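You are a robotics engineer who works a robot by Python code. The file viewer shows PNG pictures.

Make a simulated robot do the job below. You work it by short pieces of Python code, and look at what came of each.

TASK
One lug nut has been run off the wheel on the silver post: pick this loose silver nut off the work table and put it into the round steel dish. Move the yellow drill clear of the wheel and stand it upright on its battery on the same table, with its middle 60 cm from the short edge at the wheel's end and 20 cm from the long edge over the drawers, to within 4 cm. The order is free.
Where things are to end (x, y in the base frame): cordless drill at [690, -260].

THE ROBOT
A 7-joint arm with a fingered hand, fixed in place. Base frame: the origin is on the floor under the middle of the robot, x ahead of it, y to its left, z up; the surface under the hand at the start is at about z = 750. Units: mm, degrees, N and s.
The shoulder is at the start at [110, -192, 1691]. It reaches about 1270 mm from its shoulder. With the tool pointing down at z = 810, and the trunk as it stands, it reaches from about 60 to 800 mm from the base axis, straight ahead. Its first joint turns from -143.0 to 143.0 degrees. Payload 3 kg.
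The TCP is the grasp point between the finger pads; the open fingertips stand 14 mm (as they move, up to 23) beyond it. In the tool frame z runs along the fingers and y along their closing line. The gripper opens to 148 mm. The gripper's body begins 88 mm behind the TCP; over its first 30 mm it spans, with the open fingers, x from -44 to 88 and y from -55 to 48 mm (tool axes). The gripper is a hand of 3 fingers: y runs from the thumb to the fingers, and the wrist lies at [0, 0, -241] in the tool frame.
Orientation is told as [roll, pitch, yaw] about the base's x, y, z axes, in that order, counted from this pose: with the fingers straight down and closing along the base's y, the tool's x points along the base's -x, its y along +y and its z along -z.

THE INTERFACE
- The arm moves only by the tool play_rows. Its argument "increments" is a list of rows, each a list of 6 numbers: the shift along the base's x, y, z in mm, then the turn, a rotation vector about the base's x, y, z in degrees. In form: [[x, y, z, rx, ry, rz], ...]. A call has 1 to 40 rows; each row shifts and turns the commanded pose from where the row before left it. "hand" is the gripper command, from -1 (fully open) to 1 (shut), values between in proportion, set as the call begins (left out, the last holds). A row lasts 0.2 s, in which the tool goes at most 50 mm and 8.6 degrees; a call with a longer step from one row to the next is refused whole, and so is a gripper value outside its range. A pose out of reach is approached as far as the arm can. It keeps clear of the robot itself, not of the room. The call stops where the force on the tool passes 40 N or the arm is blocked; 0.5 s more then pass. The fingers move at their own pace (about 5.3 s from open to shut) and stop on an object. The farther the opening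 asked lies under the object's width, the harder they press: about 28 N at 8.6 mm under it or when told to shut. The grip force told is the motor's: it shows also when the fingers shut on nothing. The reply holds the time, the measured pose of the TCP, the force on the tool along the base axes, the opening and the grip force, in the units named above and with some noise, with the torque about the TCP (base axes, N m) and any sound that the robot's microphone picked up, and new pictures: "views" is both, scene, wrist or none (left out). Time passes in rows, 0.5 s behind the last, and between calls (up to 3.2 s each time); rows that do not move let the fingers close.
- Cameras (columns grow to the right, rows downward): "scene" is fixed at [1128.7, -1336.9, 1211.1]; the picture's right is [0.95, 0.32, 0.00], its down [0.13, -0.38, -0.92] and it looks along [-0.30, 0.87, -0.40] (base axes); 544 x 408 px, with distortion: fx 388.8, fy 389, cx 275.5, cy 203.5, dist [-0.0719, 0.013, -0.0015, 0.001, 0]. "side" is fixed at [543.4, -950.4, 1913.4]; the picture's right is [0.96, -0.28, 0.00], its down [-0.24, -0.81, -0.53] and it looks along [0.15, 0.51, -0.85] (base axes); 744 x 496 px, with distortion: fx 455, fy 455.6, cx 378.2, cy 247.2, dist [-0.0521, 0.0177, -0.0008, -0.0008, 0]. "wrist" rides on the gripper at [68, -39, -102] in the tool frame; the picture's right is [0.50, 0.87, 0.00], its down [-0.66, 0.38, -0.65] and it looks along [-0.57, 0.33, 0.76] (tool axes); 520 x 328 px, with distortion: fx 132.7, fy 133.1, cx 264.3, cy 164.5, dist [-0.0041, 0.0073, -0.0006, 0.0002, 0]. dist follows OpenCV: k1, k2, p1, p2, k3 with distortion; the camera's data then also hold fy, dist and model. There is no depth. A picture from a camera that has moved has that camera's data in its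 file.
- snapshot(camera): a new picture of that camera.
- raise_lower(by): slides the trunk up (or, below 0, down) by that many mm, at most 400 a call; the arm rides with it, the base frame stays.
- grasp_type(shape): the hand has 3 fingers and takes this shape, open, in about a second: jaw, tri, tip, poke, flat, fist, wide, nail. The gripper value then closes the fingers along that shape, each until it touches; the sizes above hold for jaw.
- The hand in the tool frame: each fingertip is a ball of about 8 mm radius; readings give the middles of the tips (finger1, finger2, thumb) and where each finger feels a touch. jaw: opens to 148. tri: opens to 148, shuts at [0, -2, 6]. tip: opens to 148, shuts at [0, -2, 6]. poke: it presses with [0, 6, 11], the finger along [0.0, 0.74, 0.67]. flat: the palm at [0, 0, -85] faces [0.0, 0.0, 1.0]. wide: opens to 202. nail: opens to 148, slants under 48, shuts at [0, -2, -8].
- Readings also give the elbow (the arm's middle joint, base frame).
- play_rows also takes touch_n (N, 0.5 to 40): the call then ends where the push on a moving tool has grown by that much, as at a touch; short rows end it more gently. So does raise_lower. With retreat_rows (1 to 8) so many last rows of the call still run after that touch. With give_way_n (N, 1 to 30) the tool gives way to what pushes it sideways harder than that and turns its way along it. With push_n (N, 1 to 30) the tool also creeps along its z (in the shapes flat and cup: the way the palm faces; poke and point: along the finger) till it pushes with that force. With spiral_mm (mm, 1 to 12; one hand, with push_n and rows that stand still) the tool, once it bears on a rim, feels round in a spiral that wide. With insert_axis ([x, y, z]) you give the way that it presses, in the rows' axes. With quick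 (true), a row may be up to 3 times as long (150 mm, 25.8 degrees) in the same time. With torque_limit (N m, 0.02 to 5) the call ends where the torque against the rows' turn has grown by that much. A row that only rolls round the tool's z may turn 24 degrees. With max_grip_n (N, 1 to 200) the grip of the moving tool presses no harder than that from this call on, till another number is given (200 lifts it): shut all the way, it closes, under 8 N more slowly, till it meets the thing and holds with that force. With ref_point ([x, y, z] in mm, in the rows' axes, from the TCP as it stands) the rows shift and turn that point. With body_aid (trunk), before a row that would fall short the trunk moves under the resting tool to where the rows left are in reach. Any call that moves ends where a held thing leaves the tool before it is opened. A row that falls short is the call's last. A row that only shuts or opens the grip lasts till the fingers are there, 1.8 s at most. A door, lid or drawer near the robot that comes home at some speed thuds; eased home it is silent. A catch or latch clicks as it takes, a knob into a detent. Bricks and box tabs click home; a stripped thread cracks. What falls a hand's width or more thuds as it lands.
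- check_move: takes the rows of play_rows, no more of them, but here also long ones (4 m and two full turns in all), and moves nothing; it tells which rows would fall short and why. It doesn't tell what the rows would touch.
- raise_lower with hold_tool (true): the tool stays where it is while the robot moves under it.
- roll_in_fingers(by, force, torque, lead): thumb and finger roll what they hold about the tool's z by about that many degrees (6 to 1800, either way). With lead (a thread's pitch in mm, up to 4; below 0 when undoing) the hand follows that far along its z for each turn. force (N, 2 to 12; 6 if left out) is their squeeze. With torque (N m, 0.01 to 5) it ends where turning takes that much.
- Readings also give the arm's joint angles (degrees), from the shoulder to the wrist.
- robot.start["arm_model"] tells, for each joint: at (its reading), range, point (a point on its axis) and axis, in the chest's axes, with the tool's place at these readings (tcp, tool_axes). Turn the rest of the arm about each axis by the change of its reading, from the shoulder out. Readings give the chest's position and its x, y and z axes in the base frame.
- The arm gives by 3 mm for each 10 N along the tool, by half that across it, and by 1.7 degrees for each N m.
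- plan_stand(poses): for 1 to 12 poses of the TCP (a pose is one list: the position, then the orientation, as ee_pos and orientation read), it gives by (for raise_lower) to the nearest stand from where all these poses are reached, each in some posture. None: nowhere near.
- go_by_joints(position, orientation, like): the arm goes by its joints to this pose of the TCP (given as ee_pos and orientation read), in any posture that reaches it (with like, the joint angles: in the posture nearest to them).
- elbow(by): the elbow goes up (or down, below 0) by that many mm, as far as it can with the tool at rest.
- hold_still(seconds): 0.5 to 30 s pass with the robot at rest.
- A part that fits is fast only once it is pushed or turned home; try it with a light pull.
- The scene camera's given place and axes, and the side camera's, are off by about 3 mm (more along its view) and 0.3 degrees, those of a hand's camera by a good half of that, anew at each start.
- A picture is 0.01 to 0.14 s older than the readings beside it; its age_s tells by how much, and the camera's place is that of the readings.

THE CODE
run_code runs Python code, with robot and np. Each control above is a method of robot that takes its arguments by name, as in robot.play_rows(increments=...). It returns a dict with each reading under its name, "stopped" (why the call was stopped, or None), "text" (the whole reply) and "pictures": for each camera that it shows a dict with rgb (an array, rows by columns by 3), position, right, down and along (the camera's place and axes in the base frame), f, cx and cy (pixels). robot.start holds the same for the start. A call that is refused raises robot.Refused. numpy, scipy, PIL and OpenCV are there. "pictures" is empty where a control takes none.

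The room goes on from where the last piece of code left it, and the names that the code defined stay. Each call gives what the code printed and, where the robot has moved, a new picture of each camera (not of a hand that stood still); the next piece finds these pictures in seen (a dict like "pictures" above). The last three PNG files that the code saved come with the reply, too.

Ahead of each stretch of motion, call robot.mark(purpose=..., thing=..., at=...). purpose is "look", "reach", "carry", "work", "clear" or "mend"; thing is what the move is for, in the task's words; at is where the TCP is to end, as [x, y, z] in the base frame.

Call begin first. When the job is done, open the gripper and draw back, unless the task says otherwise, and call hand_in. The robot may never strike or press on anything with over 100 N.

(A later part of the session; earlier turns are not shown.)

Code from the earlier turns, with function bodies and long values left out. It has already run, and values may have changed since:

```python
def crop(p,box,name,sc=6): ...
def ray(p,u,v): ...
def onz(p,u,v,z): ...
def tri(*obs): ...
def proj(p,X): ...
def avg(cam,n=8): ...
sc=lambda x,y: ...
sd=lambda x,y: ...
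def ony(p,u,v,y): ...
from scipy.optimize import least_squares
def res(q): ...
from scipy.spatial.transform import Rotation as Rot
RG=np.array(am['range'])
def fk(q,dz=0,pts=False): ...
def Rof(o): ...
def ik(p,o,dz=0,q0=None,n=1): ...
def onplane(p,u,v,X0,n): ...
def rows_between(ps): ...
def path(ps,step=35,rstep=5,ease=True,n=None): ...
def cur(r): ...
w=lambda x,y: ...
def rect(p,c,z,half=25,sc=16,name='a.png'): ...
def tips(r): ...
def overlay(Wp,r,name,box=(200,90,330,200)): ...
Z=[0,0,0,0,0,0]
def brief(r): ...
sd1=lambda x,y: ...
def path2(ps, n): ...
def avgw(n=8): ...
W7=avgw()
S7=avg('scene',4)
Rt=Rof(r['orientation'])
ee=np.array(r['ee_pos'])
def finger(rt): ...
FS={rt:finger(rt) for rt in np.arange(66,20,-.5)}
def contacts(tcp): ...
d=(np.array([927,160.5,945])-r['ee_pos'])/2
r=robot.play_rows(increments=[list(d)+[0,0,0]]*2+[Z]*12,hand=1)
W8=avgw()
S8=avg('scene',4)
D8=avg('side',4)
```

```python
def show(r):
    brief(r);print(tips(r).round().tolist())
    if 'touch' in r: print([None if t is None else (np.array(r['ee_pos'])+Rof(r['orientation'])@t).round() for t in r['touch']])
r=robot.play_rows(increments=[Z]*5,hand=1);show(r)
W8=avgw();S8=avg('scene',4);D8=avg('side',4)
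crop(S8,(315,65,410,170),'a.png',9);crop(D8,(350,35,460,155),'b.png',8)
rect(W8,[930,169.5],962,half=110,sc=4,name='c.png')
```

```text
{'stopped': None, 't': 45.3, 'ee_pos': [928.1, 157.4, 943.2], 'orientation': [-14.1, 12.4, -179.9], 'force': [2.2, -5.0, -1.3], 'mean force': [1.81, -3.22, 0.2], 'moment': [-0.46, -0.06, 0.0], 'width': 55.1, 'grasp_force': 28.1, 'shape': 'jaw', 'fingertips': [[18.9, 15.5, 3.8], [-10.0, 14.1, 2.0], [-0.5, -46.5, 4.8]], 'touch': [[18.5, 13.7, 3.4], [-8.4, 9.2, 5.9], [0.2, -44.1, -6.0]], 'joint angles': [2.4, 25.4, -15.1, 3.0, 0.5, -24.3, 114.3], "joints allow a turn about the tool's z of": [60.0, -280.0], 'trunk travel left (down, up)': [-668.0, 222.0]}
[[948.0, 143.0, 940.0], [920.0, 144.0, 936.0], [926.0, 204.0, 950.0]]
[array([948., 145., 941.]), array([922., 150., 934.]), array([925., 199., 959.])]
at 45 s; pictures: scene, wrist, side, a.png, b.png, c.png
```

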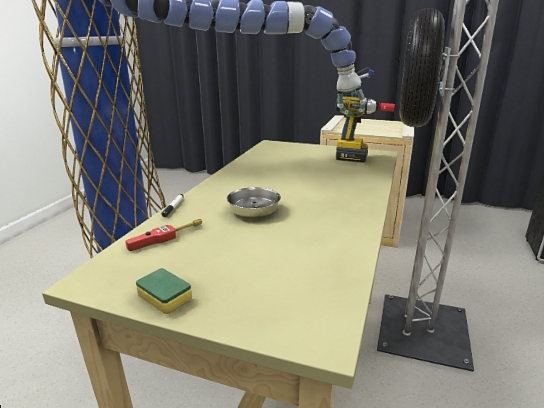

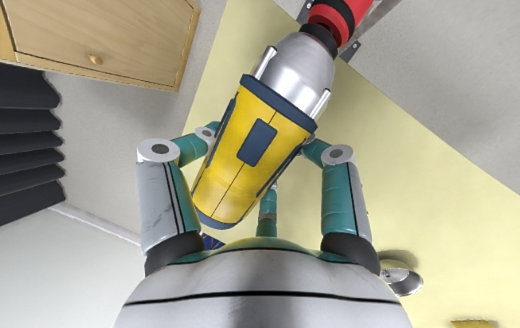

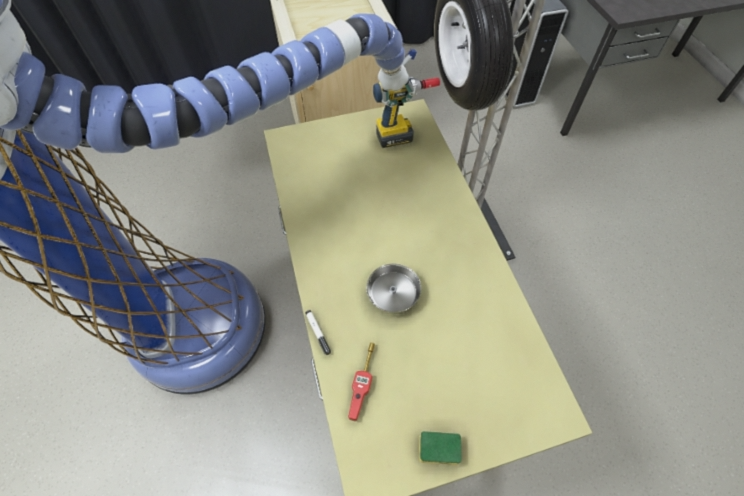

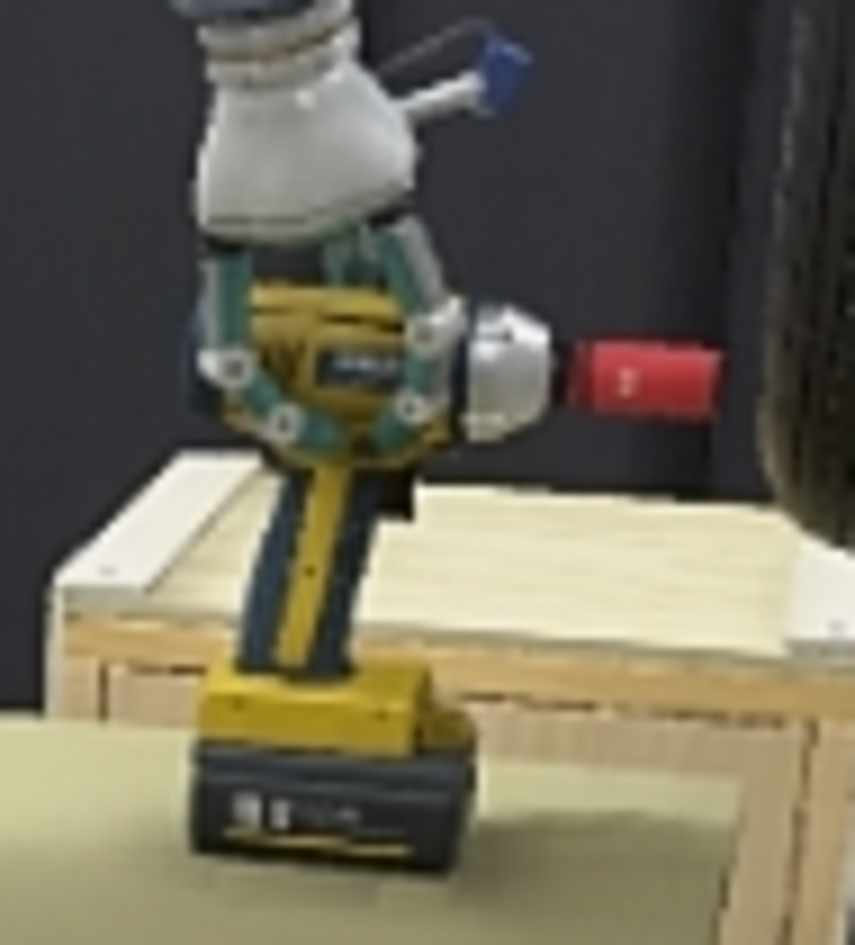

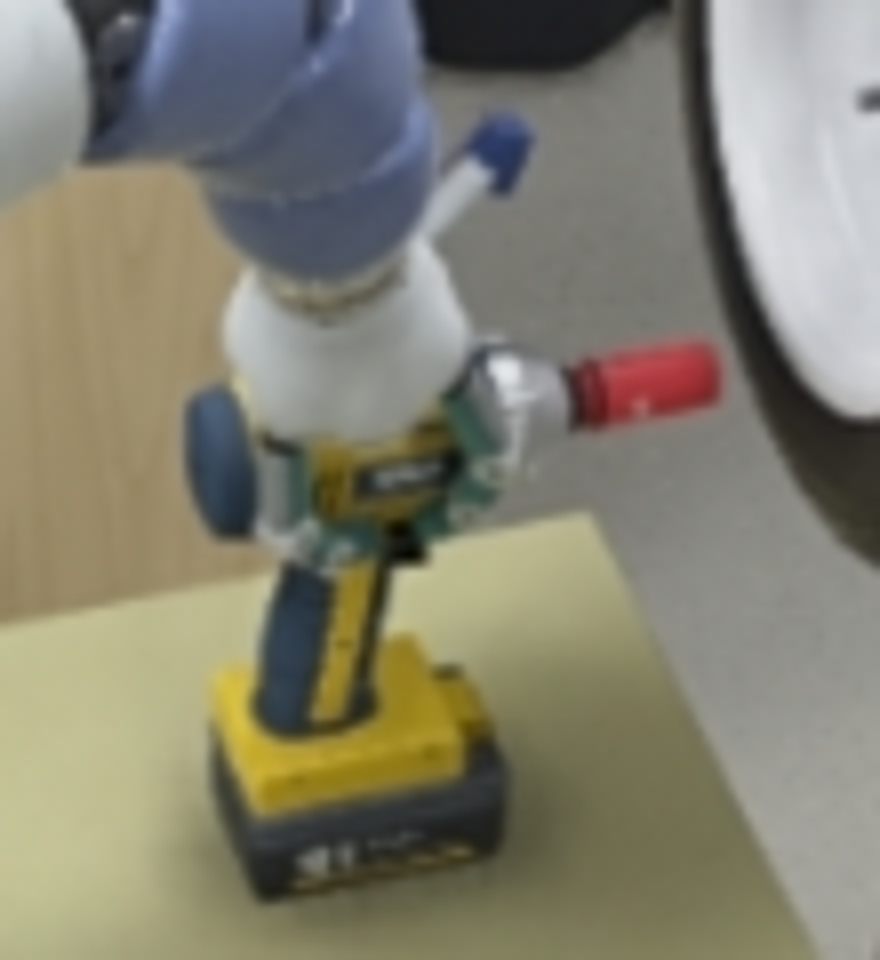

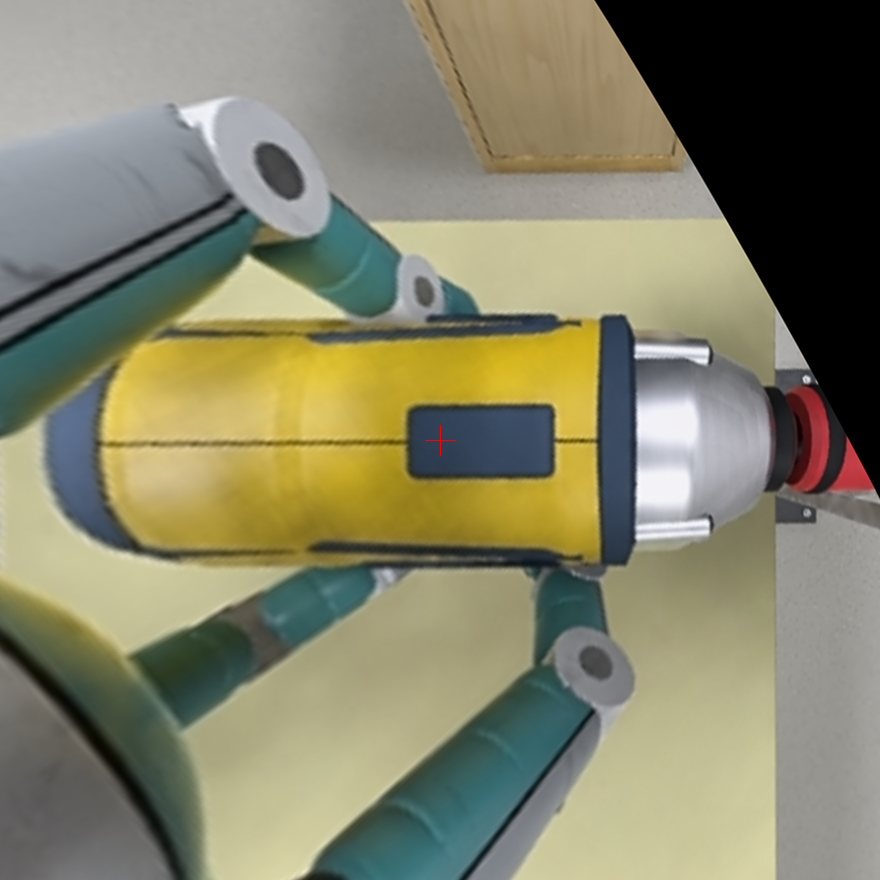

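```python
rg=r
robot.mark(purpose='carry',thing='yellow drill',at=[680,-271,945])
r=robot.play_rows(increments=[[0,0,z,0,0,0] for z in (2,3,4,5,6,6)]);show(r)
W9=avgw();S9=avg('scene',4);D9=avg('side',4)
crop(S9,(315,60,410,170),'a.png',9);crop(D9,(350,30,460,155),'b.png',8)
rect(W9,[930,169.5],962+r['ee_pos'][2]-rg['ee_pos'][2],half=110,sc=4,name='c.png')
```

```text
{'stopped': None, 't': 47.1, 'ee_pos': [926.4, 160.0, 969.1], 'orientation': [-14.3, 12.0, 180.1], 'force': [-0.3, -1.0, -18.0], 'moment': [-0.28, 0.15, -0.02], 'width': 53.9, 'grasp_force': 28.1, 'shape': 'jaw', 'fingertips': [[17.1, 16.4, 4.4], [-11.5, 12.7, 3.9], [-0.4, -47.2, 5.1]], 'touch': [[18.4, 12.2, 2.0], [-12.5, 7.5, 4.8], [-0.2, -44.6, -5.0]], 'joint angles': [3.9, 25.0, -16.3, 4.7, -0.4, -26.2, 115.0], "joints allow a turn about the tool's z of": [60.0, -280.0], 'trunk travel left (down, up)': [-668.0, 222.0]}
[[945.0, 145.0, 965.0], [917.0, 149.0, 960.0], [925.0, 207.0, 976.0]]
[array([945., 149., 968.]), array([916., 154., 960.]), array([923., 202., 985.])]
at 47 s; pictures: scene, wrist, side, a.png, b.png, c.png
```

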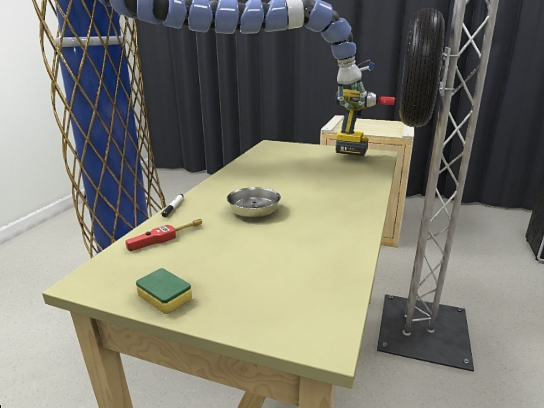

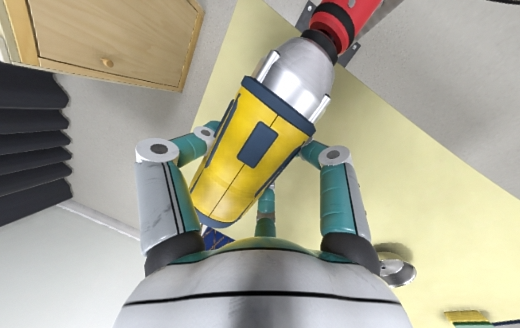

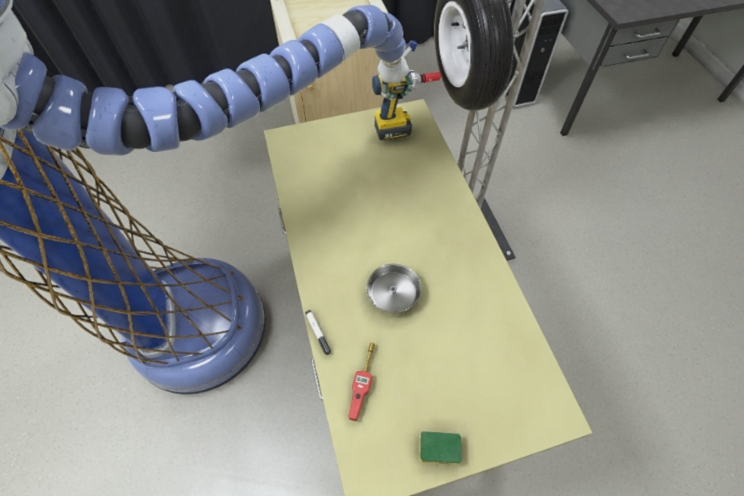

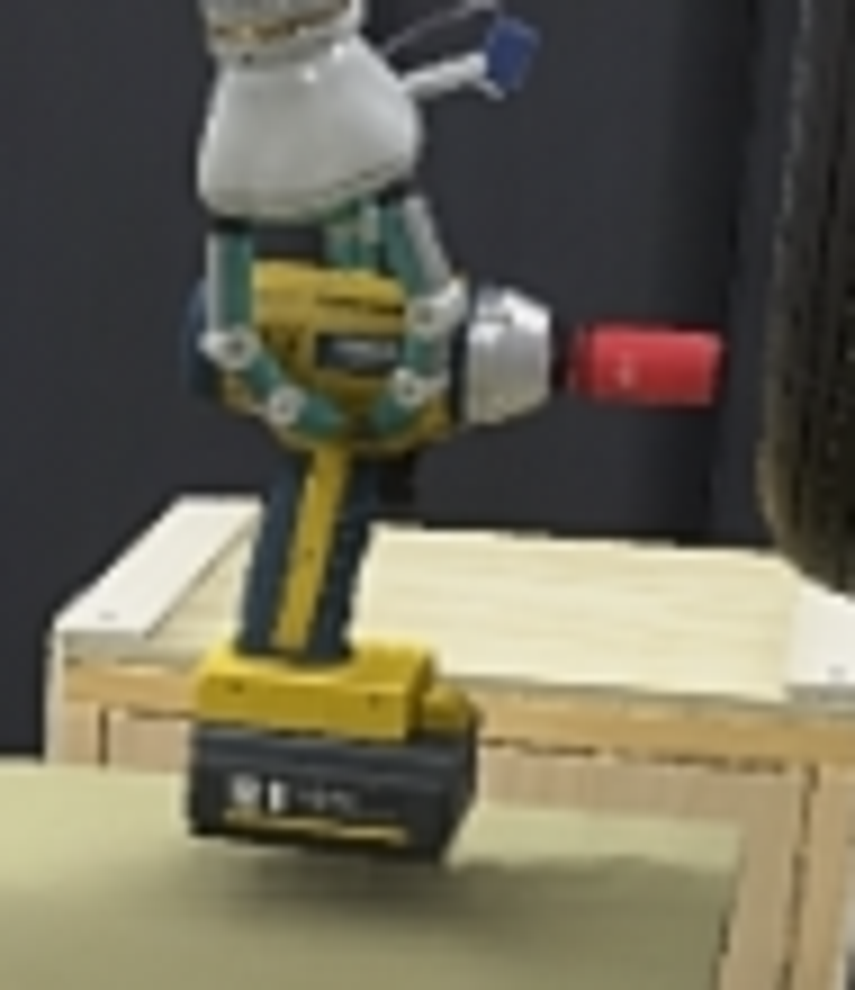

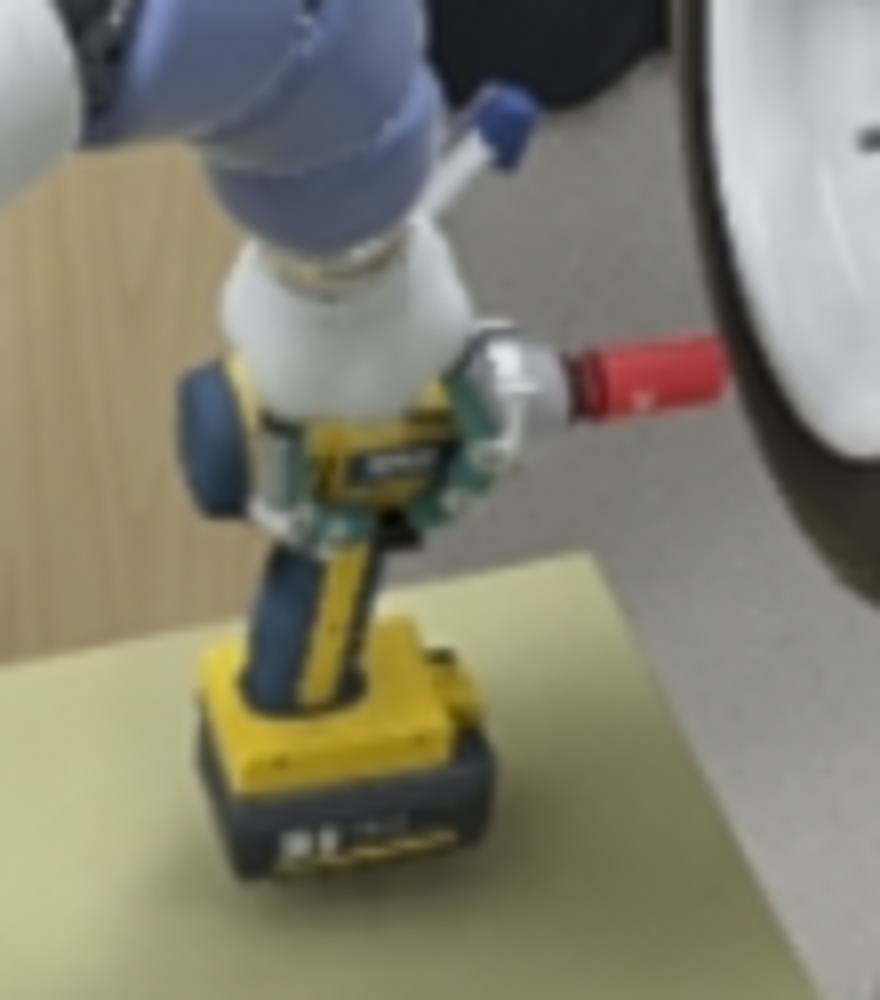

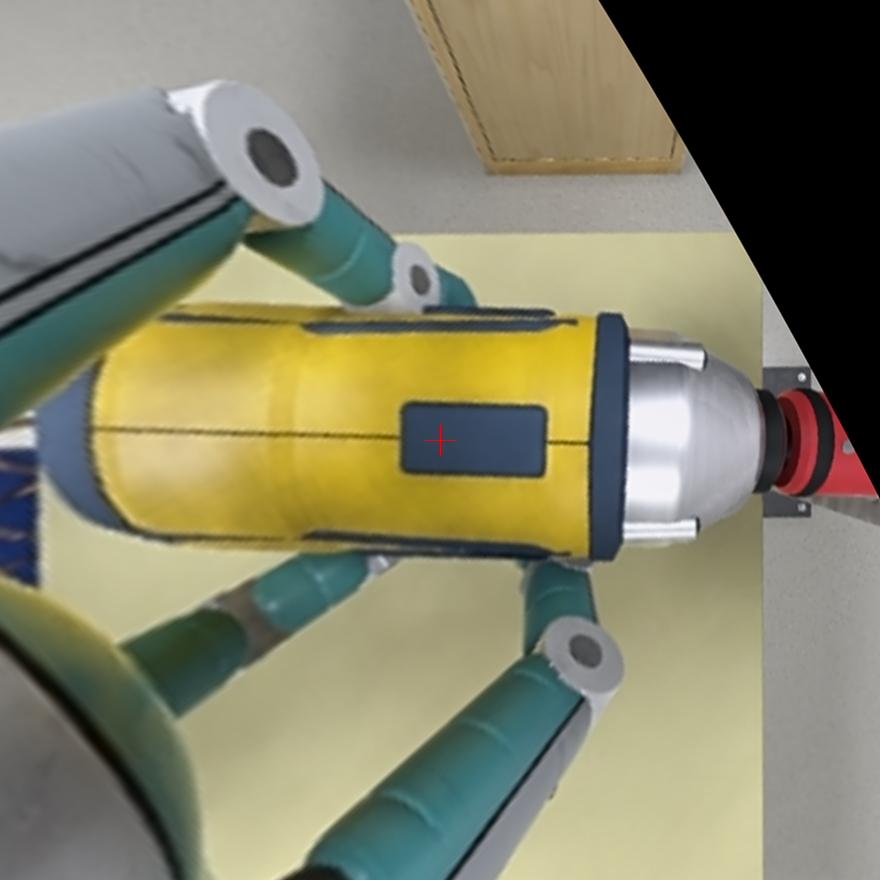

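```python
o=r['orientation']
T=[679,-271.5]
rows=path([cur(r),[905,125,975]+o,[692,-248,975]+o,T+[962]+o],step=22)
print(len(rows),robot.check_move(increments=rows+[[0,0,-22,0,0,0],[0,0,50,0,0,0],[0,0,50,0,0,0]])['text'])
q=r['joint angles'];p=np.array(r['ee_pos'])
for w_ in rows:
    p=p+w_[:3];e,q=ik(p,o,-140,q)
    if e>0 or w_ is rows[-1]: print(p.round(),e,q)
print(fk(q,-140,True)[2].round())
```

```text
26 every row is in reach
fingertips at the last pose, as now bent (base frame): [[698.0, -285.0, 1037.0], [669.0, -281.0, 1032.0], [678.0, -224.0, 1049.0]]
[777. -97. 975.] 6.4 [ 33.8  10.9 -36.   22.  -49.8 -39.   67.5]
[ 766. -116.  975.] 12.7 [ 34.1  10.5 -36.   22.8 -51.5 -39.   63.8]
[ 755. -135.  975.] 18.5 [ 34.6  10.  -36.   23.5 -53.  -39.   60.1]
[ 745. -154.  975.] 24.0 [ 35.2   9.7 -36.   24.2 -54.4 -39.   56.6]
[ 734. -172.  975.] 29.2 [ 35.9   9.3 -36.   24.8 -55.7 -39.   53.2]
[ 724. -191.  975.] 34.0 [ 36.7   9.1 -36.   25.4 -56.8 -39.   50. ]
[ 714. -209.  975.] 38.6 [ 37.6   8.8 -36.   25.9 -57.9 -39.   46.8]
[ 704. -227.  975.] 43.0 [ 38.7   8.6 -36.   26.4 -58.9 -39.   43.8]
[ 694. -245.  975.] 47.1 [ 39.9   8.4 -36.   26.7 -59.7 -39.   40.9]
[ 686. -259.  971.] 47.5 [ 41.3   8.1 -36.   26.9 -60.1 -39.   38.7]
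[ 681. -267.  965.] 45.3 [ 42.6   7.9 -36.   26.9 -60.  -39.   37.3]
[ 679. -272.  962.] 44.3 [ 43.2   7.7 -36.   26.9 -59.9 -39.   36.6]
[[ 111. -193. 1551.]
 [ 191. -268. 1359.]
 [ 255. -287. 1218.]
 [ 465.  -73. 1115.]
 [ 498. -135. 1151.]
 [ 626. -306. 1161.]
 [ 642. -297. 1104.]]
at 47 s; pictures: scene, wrist, side
```

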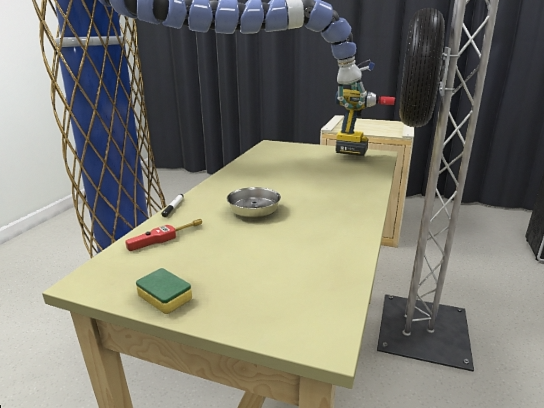

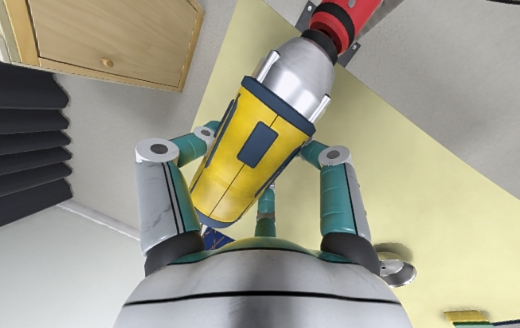

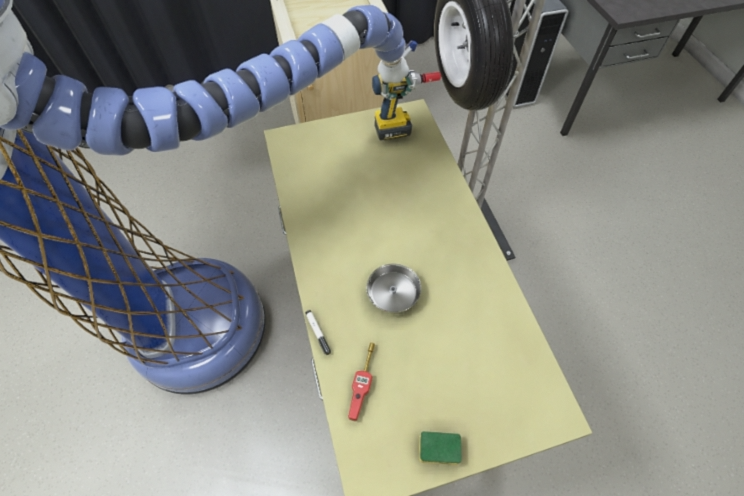

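```python
np.random.seed(0)
for dz in (-140,-100):
    sol=[ik(np.array(T+[962]),o,dz,np.random.uniform(RG[:,0],RG[:,1])*.7) for i in range(25)]
    print(dz,[q.round().astype(int).tolist() for e,q in sol if e<1])
for dz in (-90,-60,-30,0,40):
    q=r['joint angles'];p=np.array(r['ee_pos']);E=[]
    for i,w_ in enumerate(rows):
        p=p+w_[:3];e,q=ik(p,o,-140 if i<6 else dz,q);E.append(e)
    print(dz,max(E),q,ik(p+[0,0,80],o,dz,q))
print(np.array(r['ee_pos'])+np.array(rows)[:6,:3].sum(0))
for up in (100,140,180,220,300):
    print(up,robot.check_move(increments=rows+[[0,0,up/5,0,0,0]]*5)['text'].split('\n')[0])
```

```text
-140 [[-1, 12, 28, 26, 79, -39, 112], [-28, 5, 32, 17, -106, 27, -85], [0, 12, 28, 26, 78, -39, 112], [-27, 6, 32, 17, -108, 28, -84], [-31, 4, 34, 16, -102, 26, -85], [-2, 12, 30, 26, 80, -38, 111], [-19, 8, 27, 18, -117, 30, -84], [135, -9, -29, -12, 62, 26, -82], [0, 12, 28, 26, 78, -39, 112], [-119, -14, 25, -7, -17, 26, -111], [-11, 10, 36, 23, 85, -35, 108], [47, 8, -26, 20, 151, 35, -124], [-10, 10, 36, 24, 85, -36, 108], [-11, 10, 36, 23, 85, -35, 108]]
-100 [[-91, -22, 36, 11, -8, 10, -105], [2, 11, 25, 26, 71, -39, 109], [-2, 10, 28, 25, 74, -37, 108], [-10, 9, 33, 23, 80, -35, 106], [138, -9, -26, -12, 58, 25, -85], [-8, 10, 33, 24, 79, -35, 106], [47, 7, -25, 19, 152, 33, -124], [3, 11, 24, 26, 70, -39, 109], [-22, 6, 27, 17, -116, 28, -87], [41, 8, -20, 20, 162, 34, -120], [-12, 9, 35, 23, 82, -34, 105], [-9, 9, 33, 24, 80, -35, 106]]
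-90 13.6 [ 48.3   6.5 -36.   25.5 -56.9 -39.   36. ] (np.float64(63.8), array([ 40. ,   8.6, -36. ,  27.7, -62.4, -39. ,  36.9]))
-60 0.0 [ 49.    6.  -34.3  25.2 -52.6 -39.   36.8] (np.float64(44.3), array([ 43.2,   7.7, -36. ,  26.9, -59.9, -39. ,  36.6]))
-30 0.0 [ 47.3   5.9 -30.7  25.2 -45.1 -39.   39.3] (np.float64(24.0), array([ 46.3,   6.9, -36. ,  26.1, -58. , -39. ,  36.3]))
0 0.0 [ 45.2   5.8 -26.8  25.1 -36.6 -39.   42.8] (np.float64(2.9), array([ 49.3,   6.2, -36. ,  25.3, -56.4, -39. ,  35.9]))
40 0.0 [ 40.7   6.1 -20.2  24.9 -22.2 -38.8  50. ] (np.float64(0.0), array([ 47.9,   5.9, -32. ,  25.2, -47.7, -39. ,  38.3]))
[875.81576239  75.63467609 975.        ]
100 every row is in reach
140 every row is in reach
180 every row is in reach
220 would fall short: row 31 (row 31: joint 3, 6 at its end (1 is at the shoulder); short by 34.0 mm and 1.0 degrees; the last pose is in reach with the trunk moved by 50.0 mm; with body_aid the robot looks for a place from which the rows are in reach)
300 would fall short: row 30, 31 (row 30: joint 3, 6 at its end (1 is at the shoulder); short by 50.0 mm and 1.0 degrees; the last pose is in reach with the trunk moved by 150.0 mm; with body_aid the robot looks for a place from which the rows are in reach)
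at 47 s; pictures: scene, wrist, side
```

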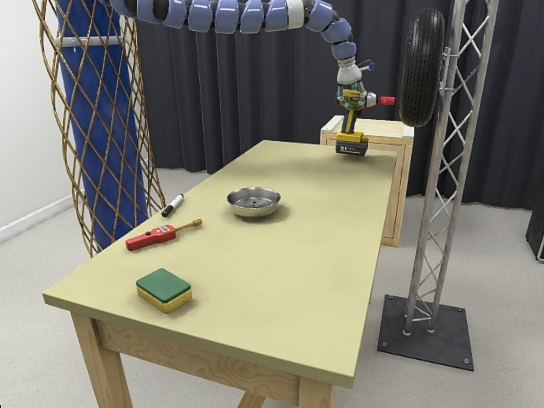

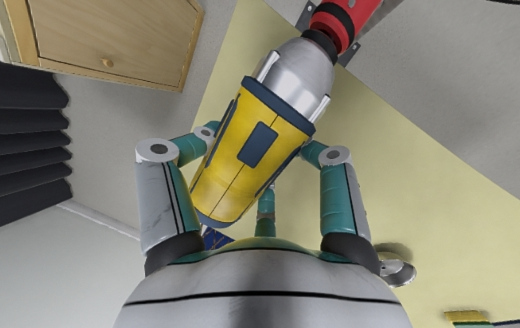

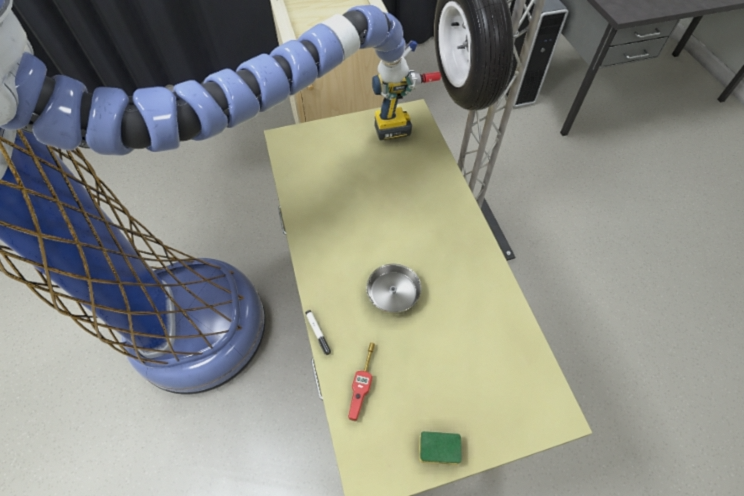

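```python
rows=path([cur(r),[903,122,978]+o,[838,10,985]+o],step=20)
r=robot.play_rows(increments=rows);show(r)
```

```text
{'stopped': None, 't': 50.2, 'ee_pos': [839.1, 11.4, 986.4], 'orientation': [-14.8, 12.0, 179.8], 'force': [-0.7, -1.0, -18.4], 'moment': [-0.26, 0.05, 0.0], 'width': 52.0, 'grasp_force': 28.0, 'shape': 'jaw', 'fingertips': [[14.9, 18.6, 4.1], [-9.1, 13.8, 3.2], [-0.1, -45.0, 4.5]], 'touch': [[16.4, 17.2, 2.5], [-9.3, 9.7, 1.7], [-0.1, -43.8, -5.7]], 'joint angles': [19.3, 13.4, -29.5, 19.1, -33.9, -36.9, 90.6], "joints allow a turn about the tool's z of": [80.0, -260.0], 'trunk travel left (down, up)': [-668.0, 222.0]}
[[855.0, -6.0, 981.0], [832.0, -1.0, 978.0], [838.0, 56.0, 993.0]]
[array([857.,  -5., 983.]), array([831.,   2., 980.]), array([ 836.,   52., 1003.])]
at 50 s; pictures: scene, wrist, side
```

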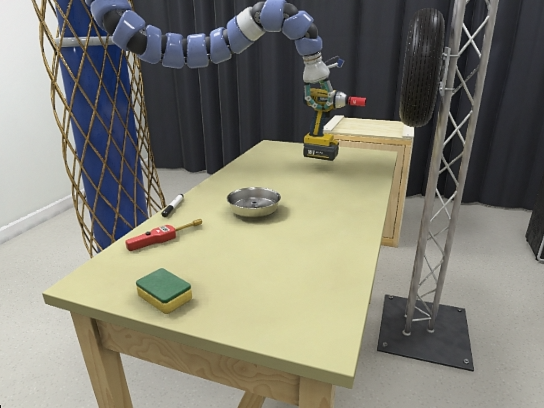

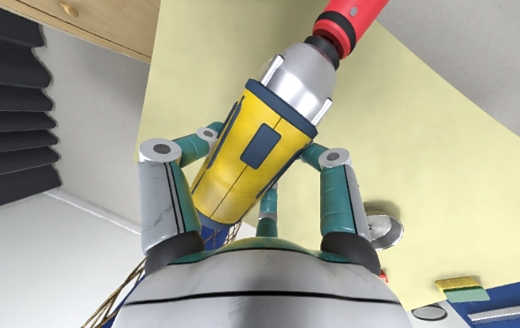

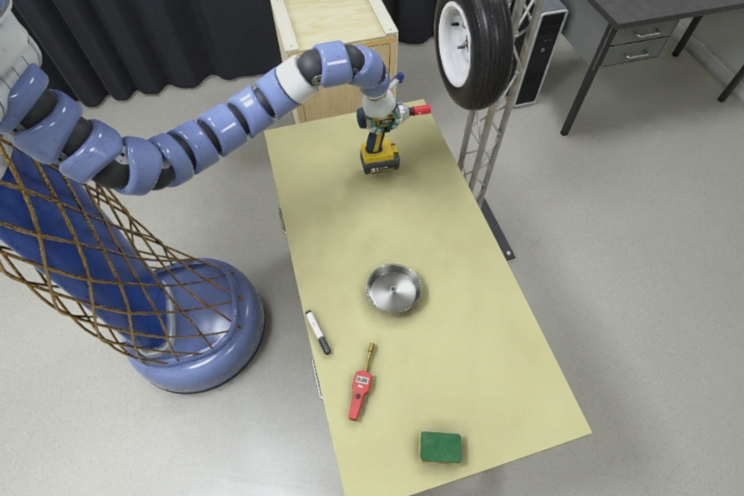

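```python
print(ik(np.array(r['ee_pos']),o,30,r['joint angles']))
r=robot.raise_lower(by=170,hold_tool=True);show(r)
if r['stopped'] is None and r['force'][2]<-15:
    o=r['orientation']
    rows=path([cur(r),[695,-245,978]+o,[680,-271.5,963]+o],step=20)
    c=robot.check_move(increments=rows);print(c['text'])
    if 'every row' in c['text']:
        r=robot.play_rows(increments=rows);show(r)
```

```text
(np.float64(0.0), array([ 25.6,  13.1, -25.5,  13.9, -24.2, -30.7,  91.7]))
{'stopped': None, 't': 53.2, 'ee_pos': [838.1, 10.1, 986.4], 'orientation': [-14.9, 12.1, 179.8], 'force': [-0.1, 0.5, -17.9], 'moment': [-0.22, 0.06, 0.04], 'width': 51.7, 'grasp_force': 28.0, 'shape': 'jaw', 'fingertips': [[13.9, 18.7, 4.2], [-9.0, 14.3, 3.8], [-0.1, -45.0, 4.5]], 'touch': [[14.7, 16.7, 3.0], [-8.9, 10.1, 2.4], [0.3, -43.3, -4.8]], 'joint angles': [24.1, 11.8, -25.4, 13.5, -25.7, -28.8, 92.7], 'trunk travel left (down, up)': [-838.0, 52.0]}
[[853.0, -7.0, 981.0], [831.0, -3.0, 977.0], [837.0, 55.0, 993.0]]
[array([854.,  -5., 982.]), array([830.,   1., 980.]), array([ 835.,   51., 1002.])]
every row is in reach
fingertips at the last pose, as now bent (base frame): [[697.0, -287.0, 959.0], [674.0, -282.0, 956.0], [680.0, -224.0, 971.0]]
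{'stopped': None, 't': 58.1, 'ee_pos': [680.5, -270.8, 962.1], 'orientation': [-15.1, 12.2, 179.8], 'force': [0.3, 0.0, -17.5], 'moment': [-0.24, 0.05, -0.01], 'width': 51.6, 'grasp_force': 27.7, 'shape': 'jaw', 'fingertips': [[13.9, 18.7, 4.2], [-8.3, 14.5, 2.7], [-0.1, -45.0, 4.5]], 'touch': [[14.5, 17.0, 3.0], [-7.9, 9.7, 2.3], [0.8, -43.2, -4.8]], 'joint angles': [38.6, 3.2, -27.9, 25.5, -38.2, -36.2, 45.8], "joints allow a turn about the tool's z of": [130.0, -270.0], 'trunk travel left (down, up)': [-838.0, 52.0]}
[[696.0, -288.0, 956.0], [674.0, -284.0, 954.0], [679.0, -226.0, 969.0]]
[array([ 696., -286.,  958.]), array([ 674., -280.,  956.]), array([ 678., -230.,  978.])]
at 58 s; pictures: scene, wrist, side
```

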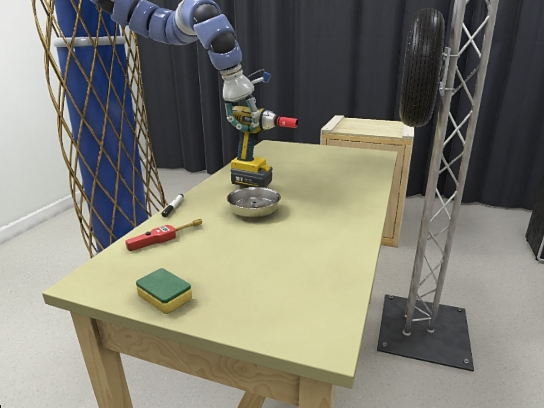

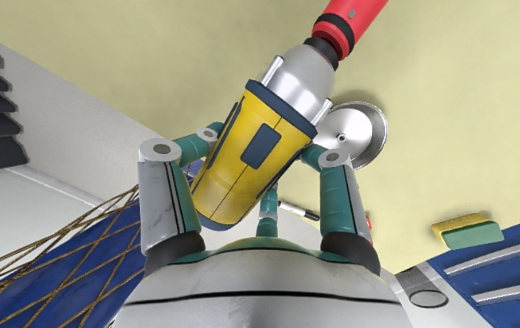

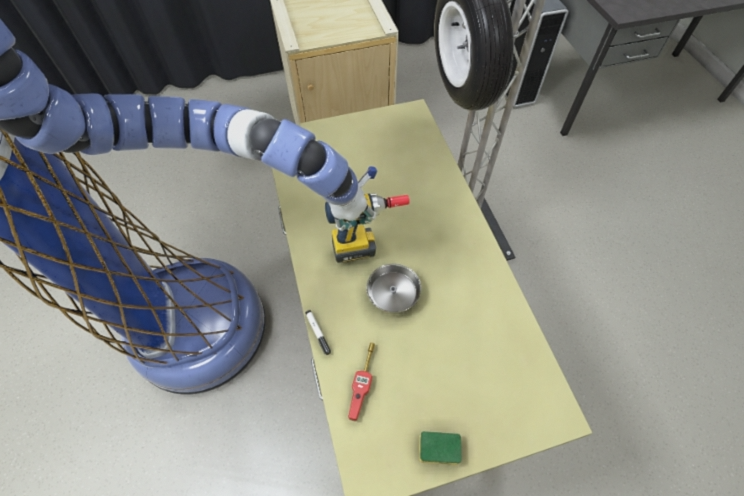

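```python
SA=avg('scene');DA=avg('side');WA=avgw()
crop(SA,(215,95,305,195),'a.png',10);crop(DA,(320,185,415,270),'b.png',10)
rect(WA,[690,-260],980,half=130,sc=4,name='c.png')
```

```text
at 58 s; pictures: a.png, b.png, c.png
```

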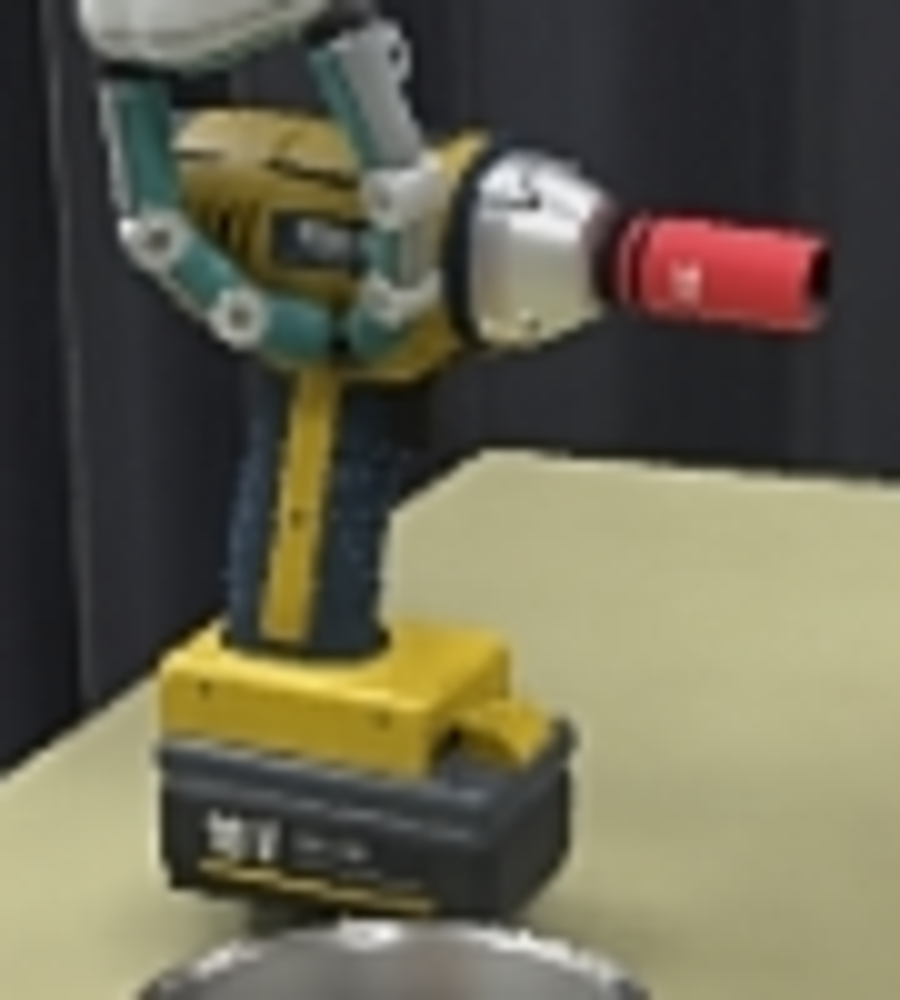

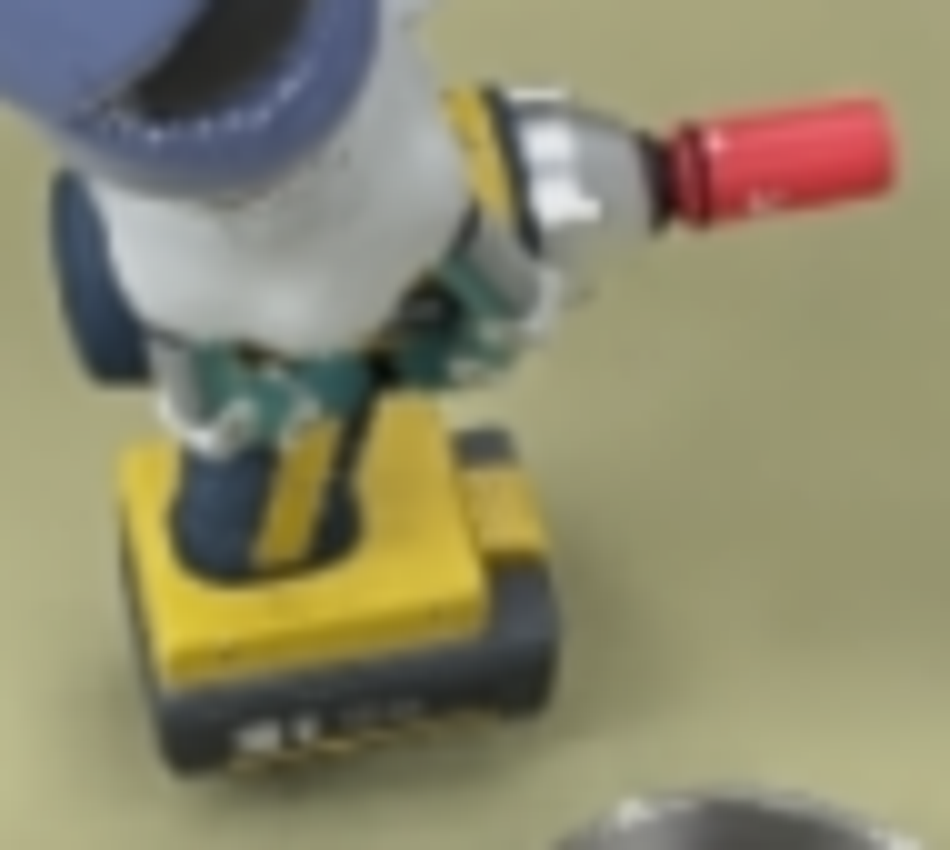

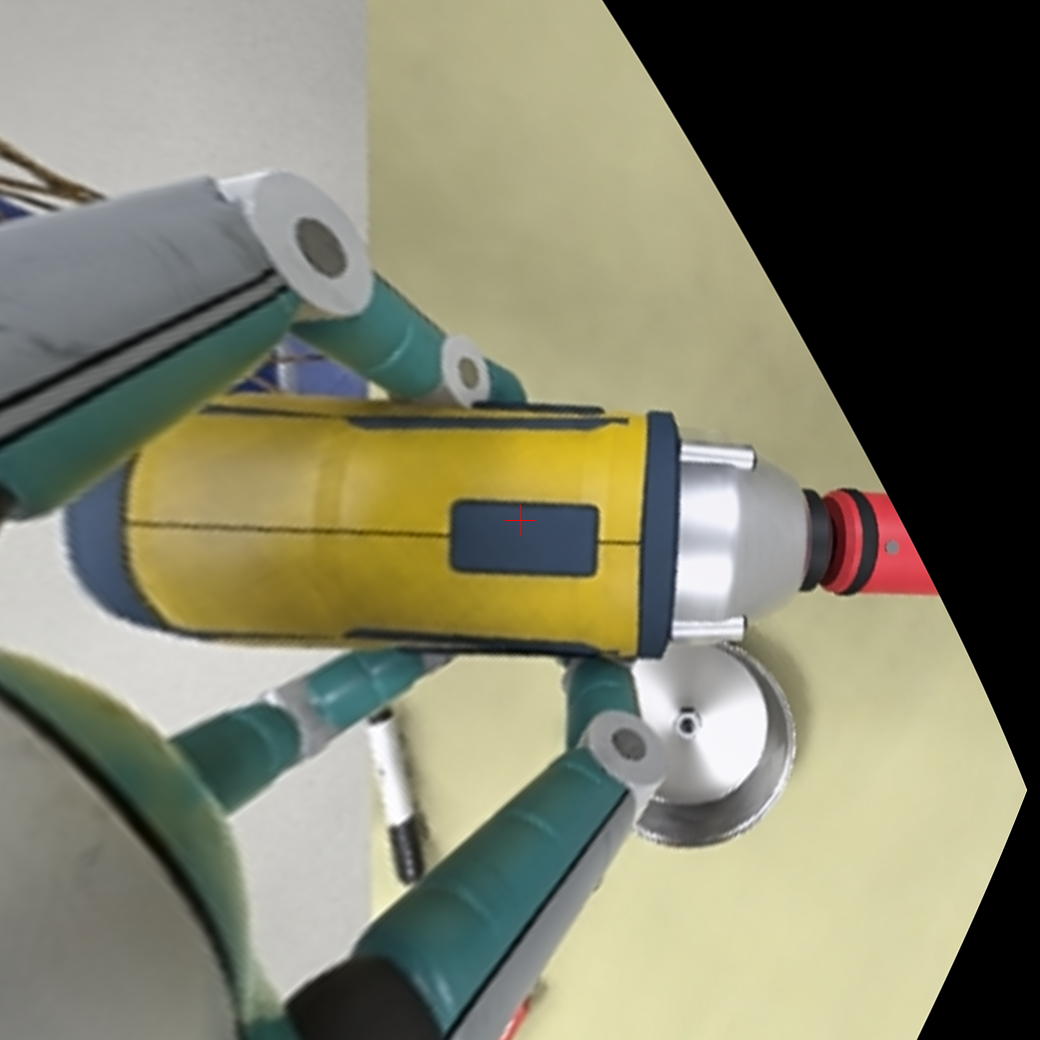

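```python
a=lambda x,y:(SA,215+x/10-.5,95+y/10-.5);b=lambda x,y:(DA,320+x/10-.5,185+y/10-.5)
old=np.array([[889.1,136.8,763.4],[970.5,134.2,764.4],[1038.5,161.9,963.4],[1074.1,175.5,962.6],tri(sc(198,698),sd1(298,742))[0],tri(sc(388,712),sd1(485,703))[0]])
new=[tri(a(200,862),b(228,768)),tri(a(440,912),b(500,712)),tri(a(686,282),b(765,205)),tri(a(818,282),b(885,145)),tri(a(206,690),b(228,655)),tri(a(382,720),b(435,613))]
print(new);new=np.array([n[0] for n in new])
Rr,rs=Rot.align_vectors(new-new.mean(0),old-old.mean(0));print(Rr.as_rotvec(degrees=True),rs)
tf=lambda X:Rr.apply(np.array(X)-old.mean(0))+new.mean(0)
print(tf([[930,175,750],[874,138,750],[986,138,750],[874,212,750],[986,212,750],[930,175,962]]).round(1))
```

```text
[(array([ 629.4, -284.5,  780.2]), [0.9, 0.9]), (array([ 710.9, -284.2,  773.2]), [0.9, 0.9]), (array([ 787.6, -274. ,  974. ]), [0.2, 0.2]), (array([ 823.9, -263.9,  974.3]), [0.2, 0.2]), (array([ 633.6, -282.9,  837.3]), [0.7, 0.7]), (array([ 693. , -283.6,  834. ]), [0.7, 0.7])]
[5.58147322 2.7505963  0.5889149 ] 5.487200818249954
[[ 669.1 -243.8  768.3]
 [ 613.4 -281.3  767.4]
 [ 725.3 -279.9  762. ]
 [ 612.8 -207.7  774.6]
 [ 724.7 -206.3  769.3]
 [ 679.3 -264.3  979.1]]
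at 58 s; pictures: none, as the robot has not moved
```

```python
robot.mark(purpose='carry',thing='yellow drill',at=[685,-270,944])
r=robot.play_rows(increments=[[1,0.25,-2,-1,-0.55,0]]*4+[[0,0,-2,0,0,0]]*3+[[0,0,-1.2,0,0,0]]*12,touch_n=15);show(r)
SB=avg('scene');DB=avg('side')
crop(SB,(215,95,305,195),'a.png',10);crop(DB,(320,185,415,270),'b.png',10)
```

```text
{'stopped': "stopped in row 19: the force on the tool changed by as much as was asked; the commanded pose now lies on the row's line, as far along as the tool got", 't': 62.4, 'ee_pos': [685.4, -268.9, 946.2], 'orientation': [-11.2, 14.2, -179.2], 'force': [-1.4, -1.8, -13.7], 'moment': [-0.14, 0.0, 0.0], 'width': 51.6, 'grasp_force': 27.9, 'shape': 'jaw', 'fingertips': [[13.8, 18.5, 3.7], [-9.0, 13.8, 3.2], [-0.3, -43.2, 5.6]], 'touch': [[14.3, 16.8, 3.2], [-8.3, 9.8, 2.5], [-0.2, -42.2, -5.2]], 'joint angles': [37.0, 2.6, -27.4, 25.3, -38.2, -34.1, 45.7], "joints allow a turn about the tool's z of": [130.0, -270.0], 'trunk travel left (down, up)': [-838.0, 52.0], 'stopped in row 19': "the force on the tool changed by as much as was asked; the commanded pose now lies on the row's line, as far along as the tool got"}
[[701.0, -286.0, 943.0], [678.0, -282.0, 938.0], [684.0, -225.0, 949.0]]
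[array([ 701., -285.,  944.]), array([ 679., -278.,  940.]), array([ 681., -229.,  959.])]
at 62 s; pictures: scene, wrist, side, a.png, b.png
```

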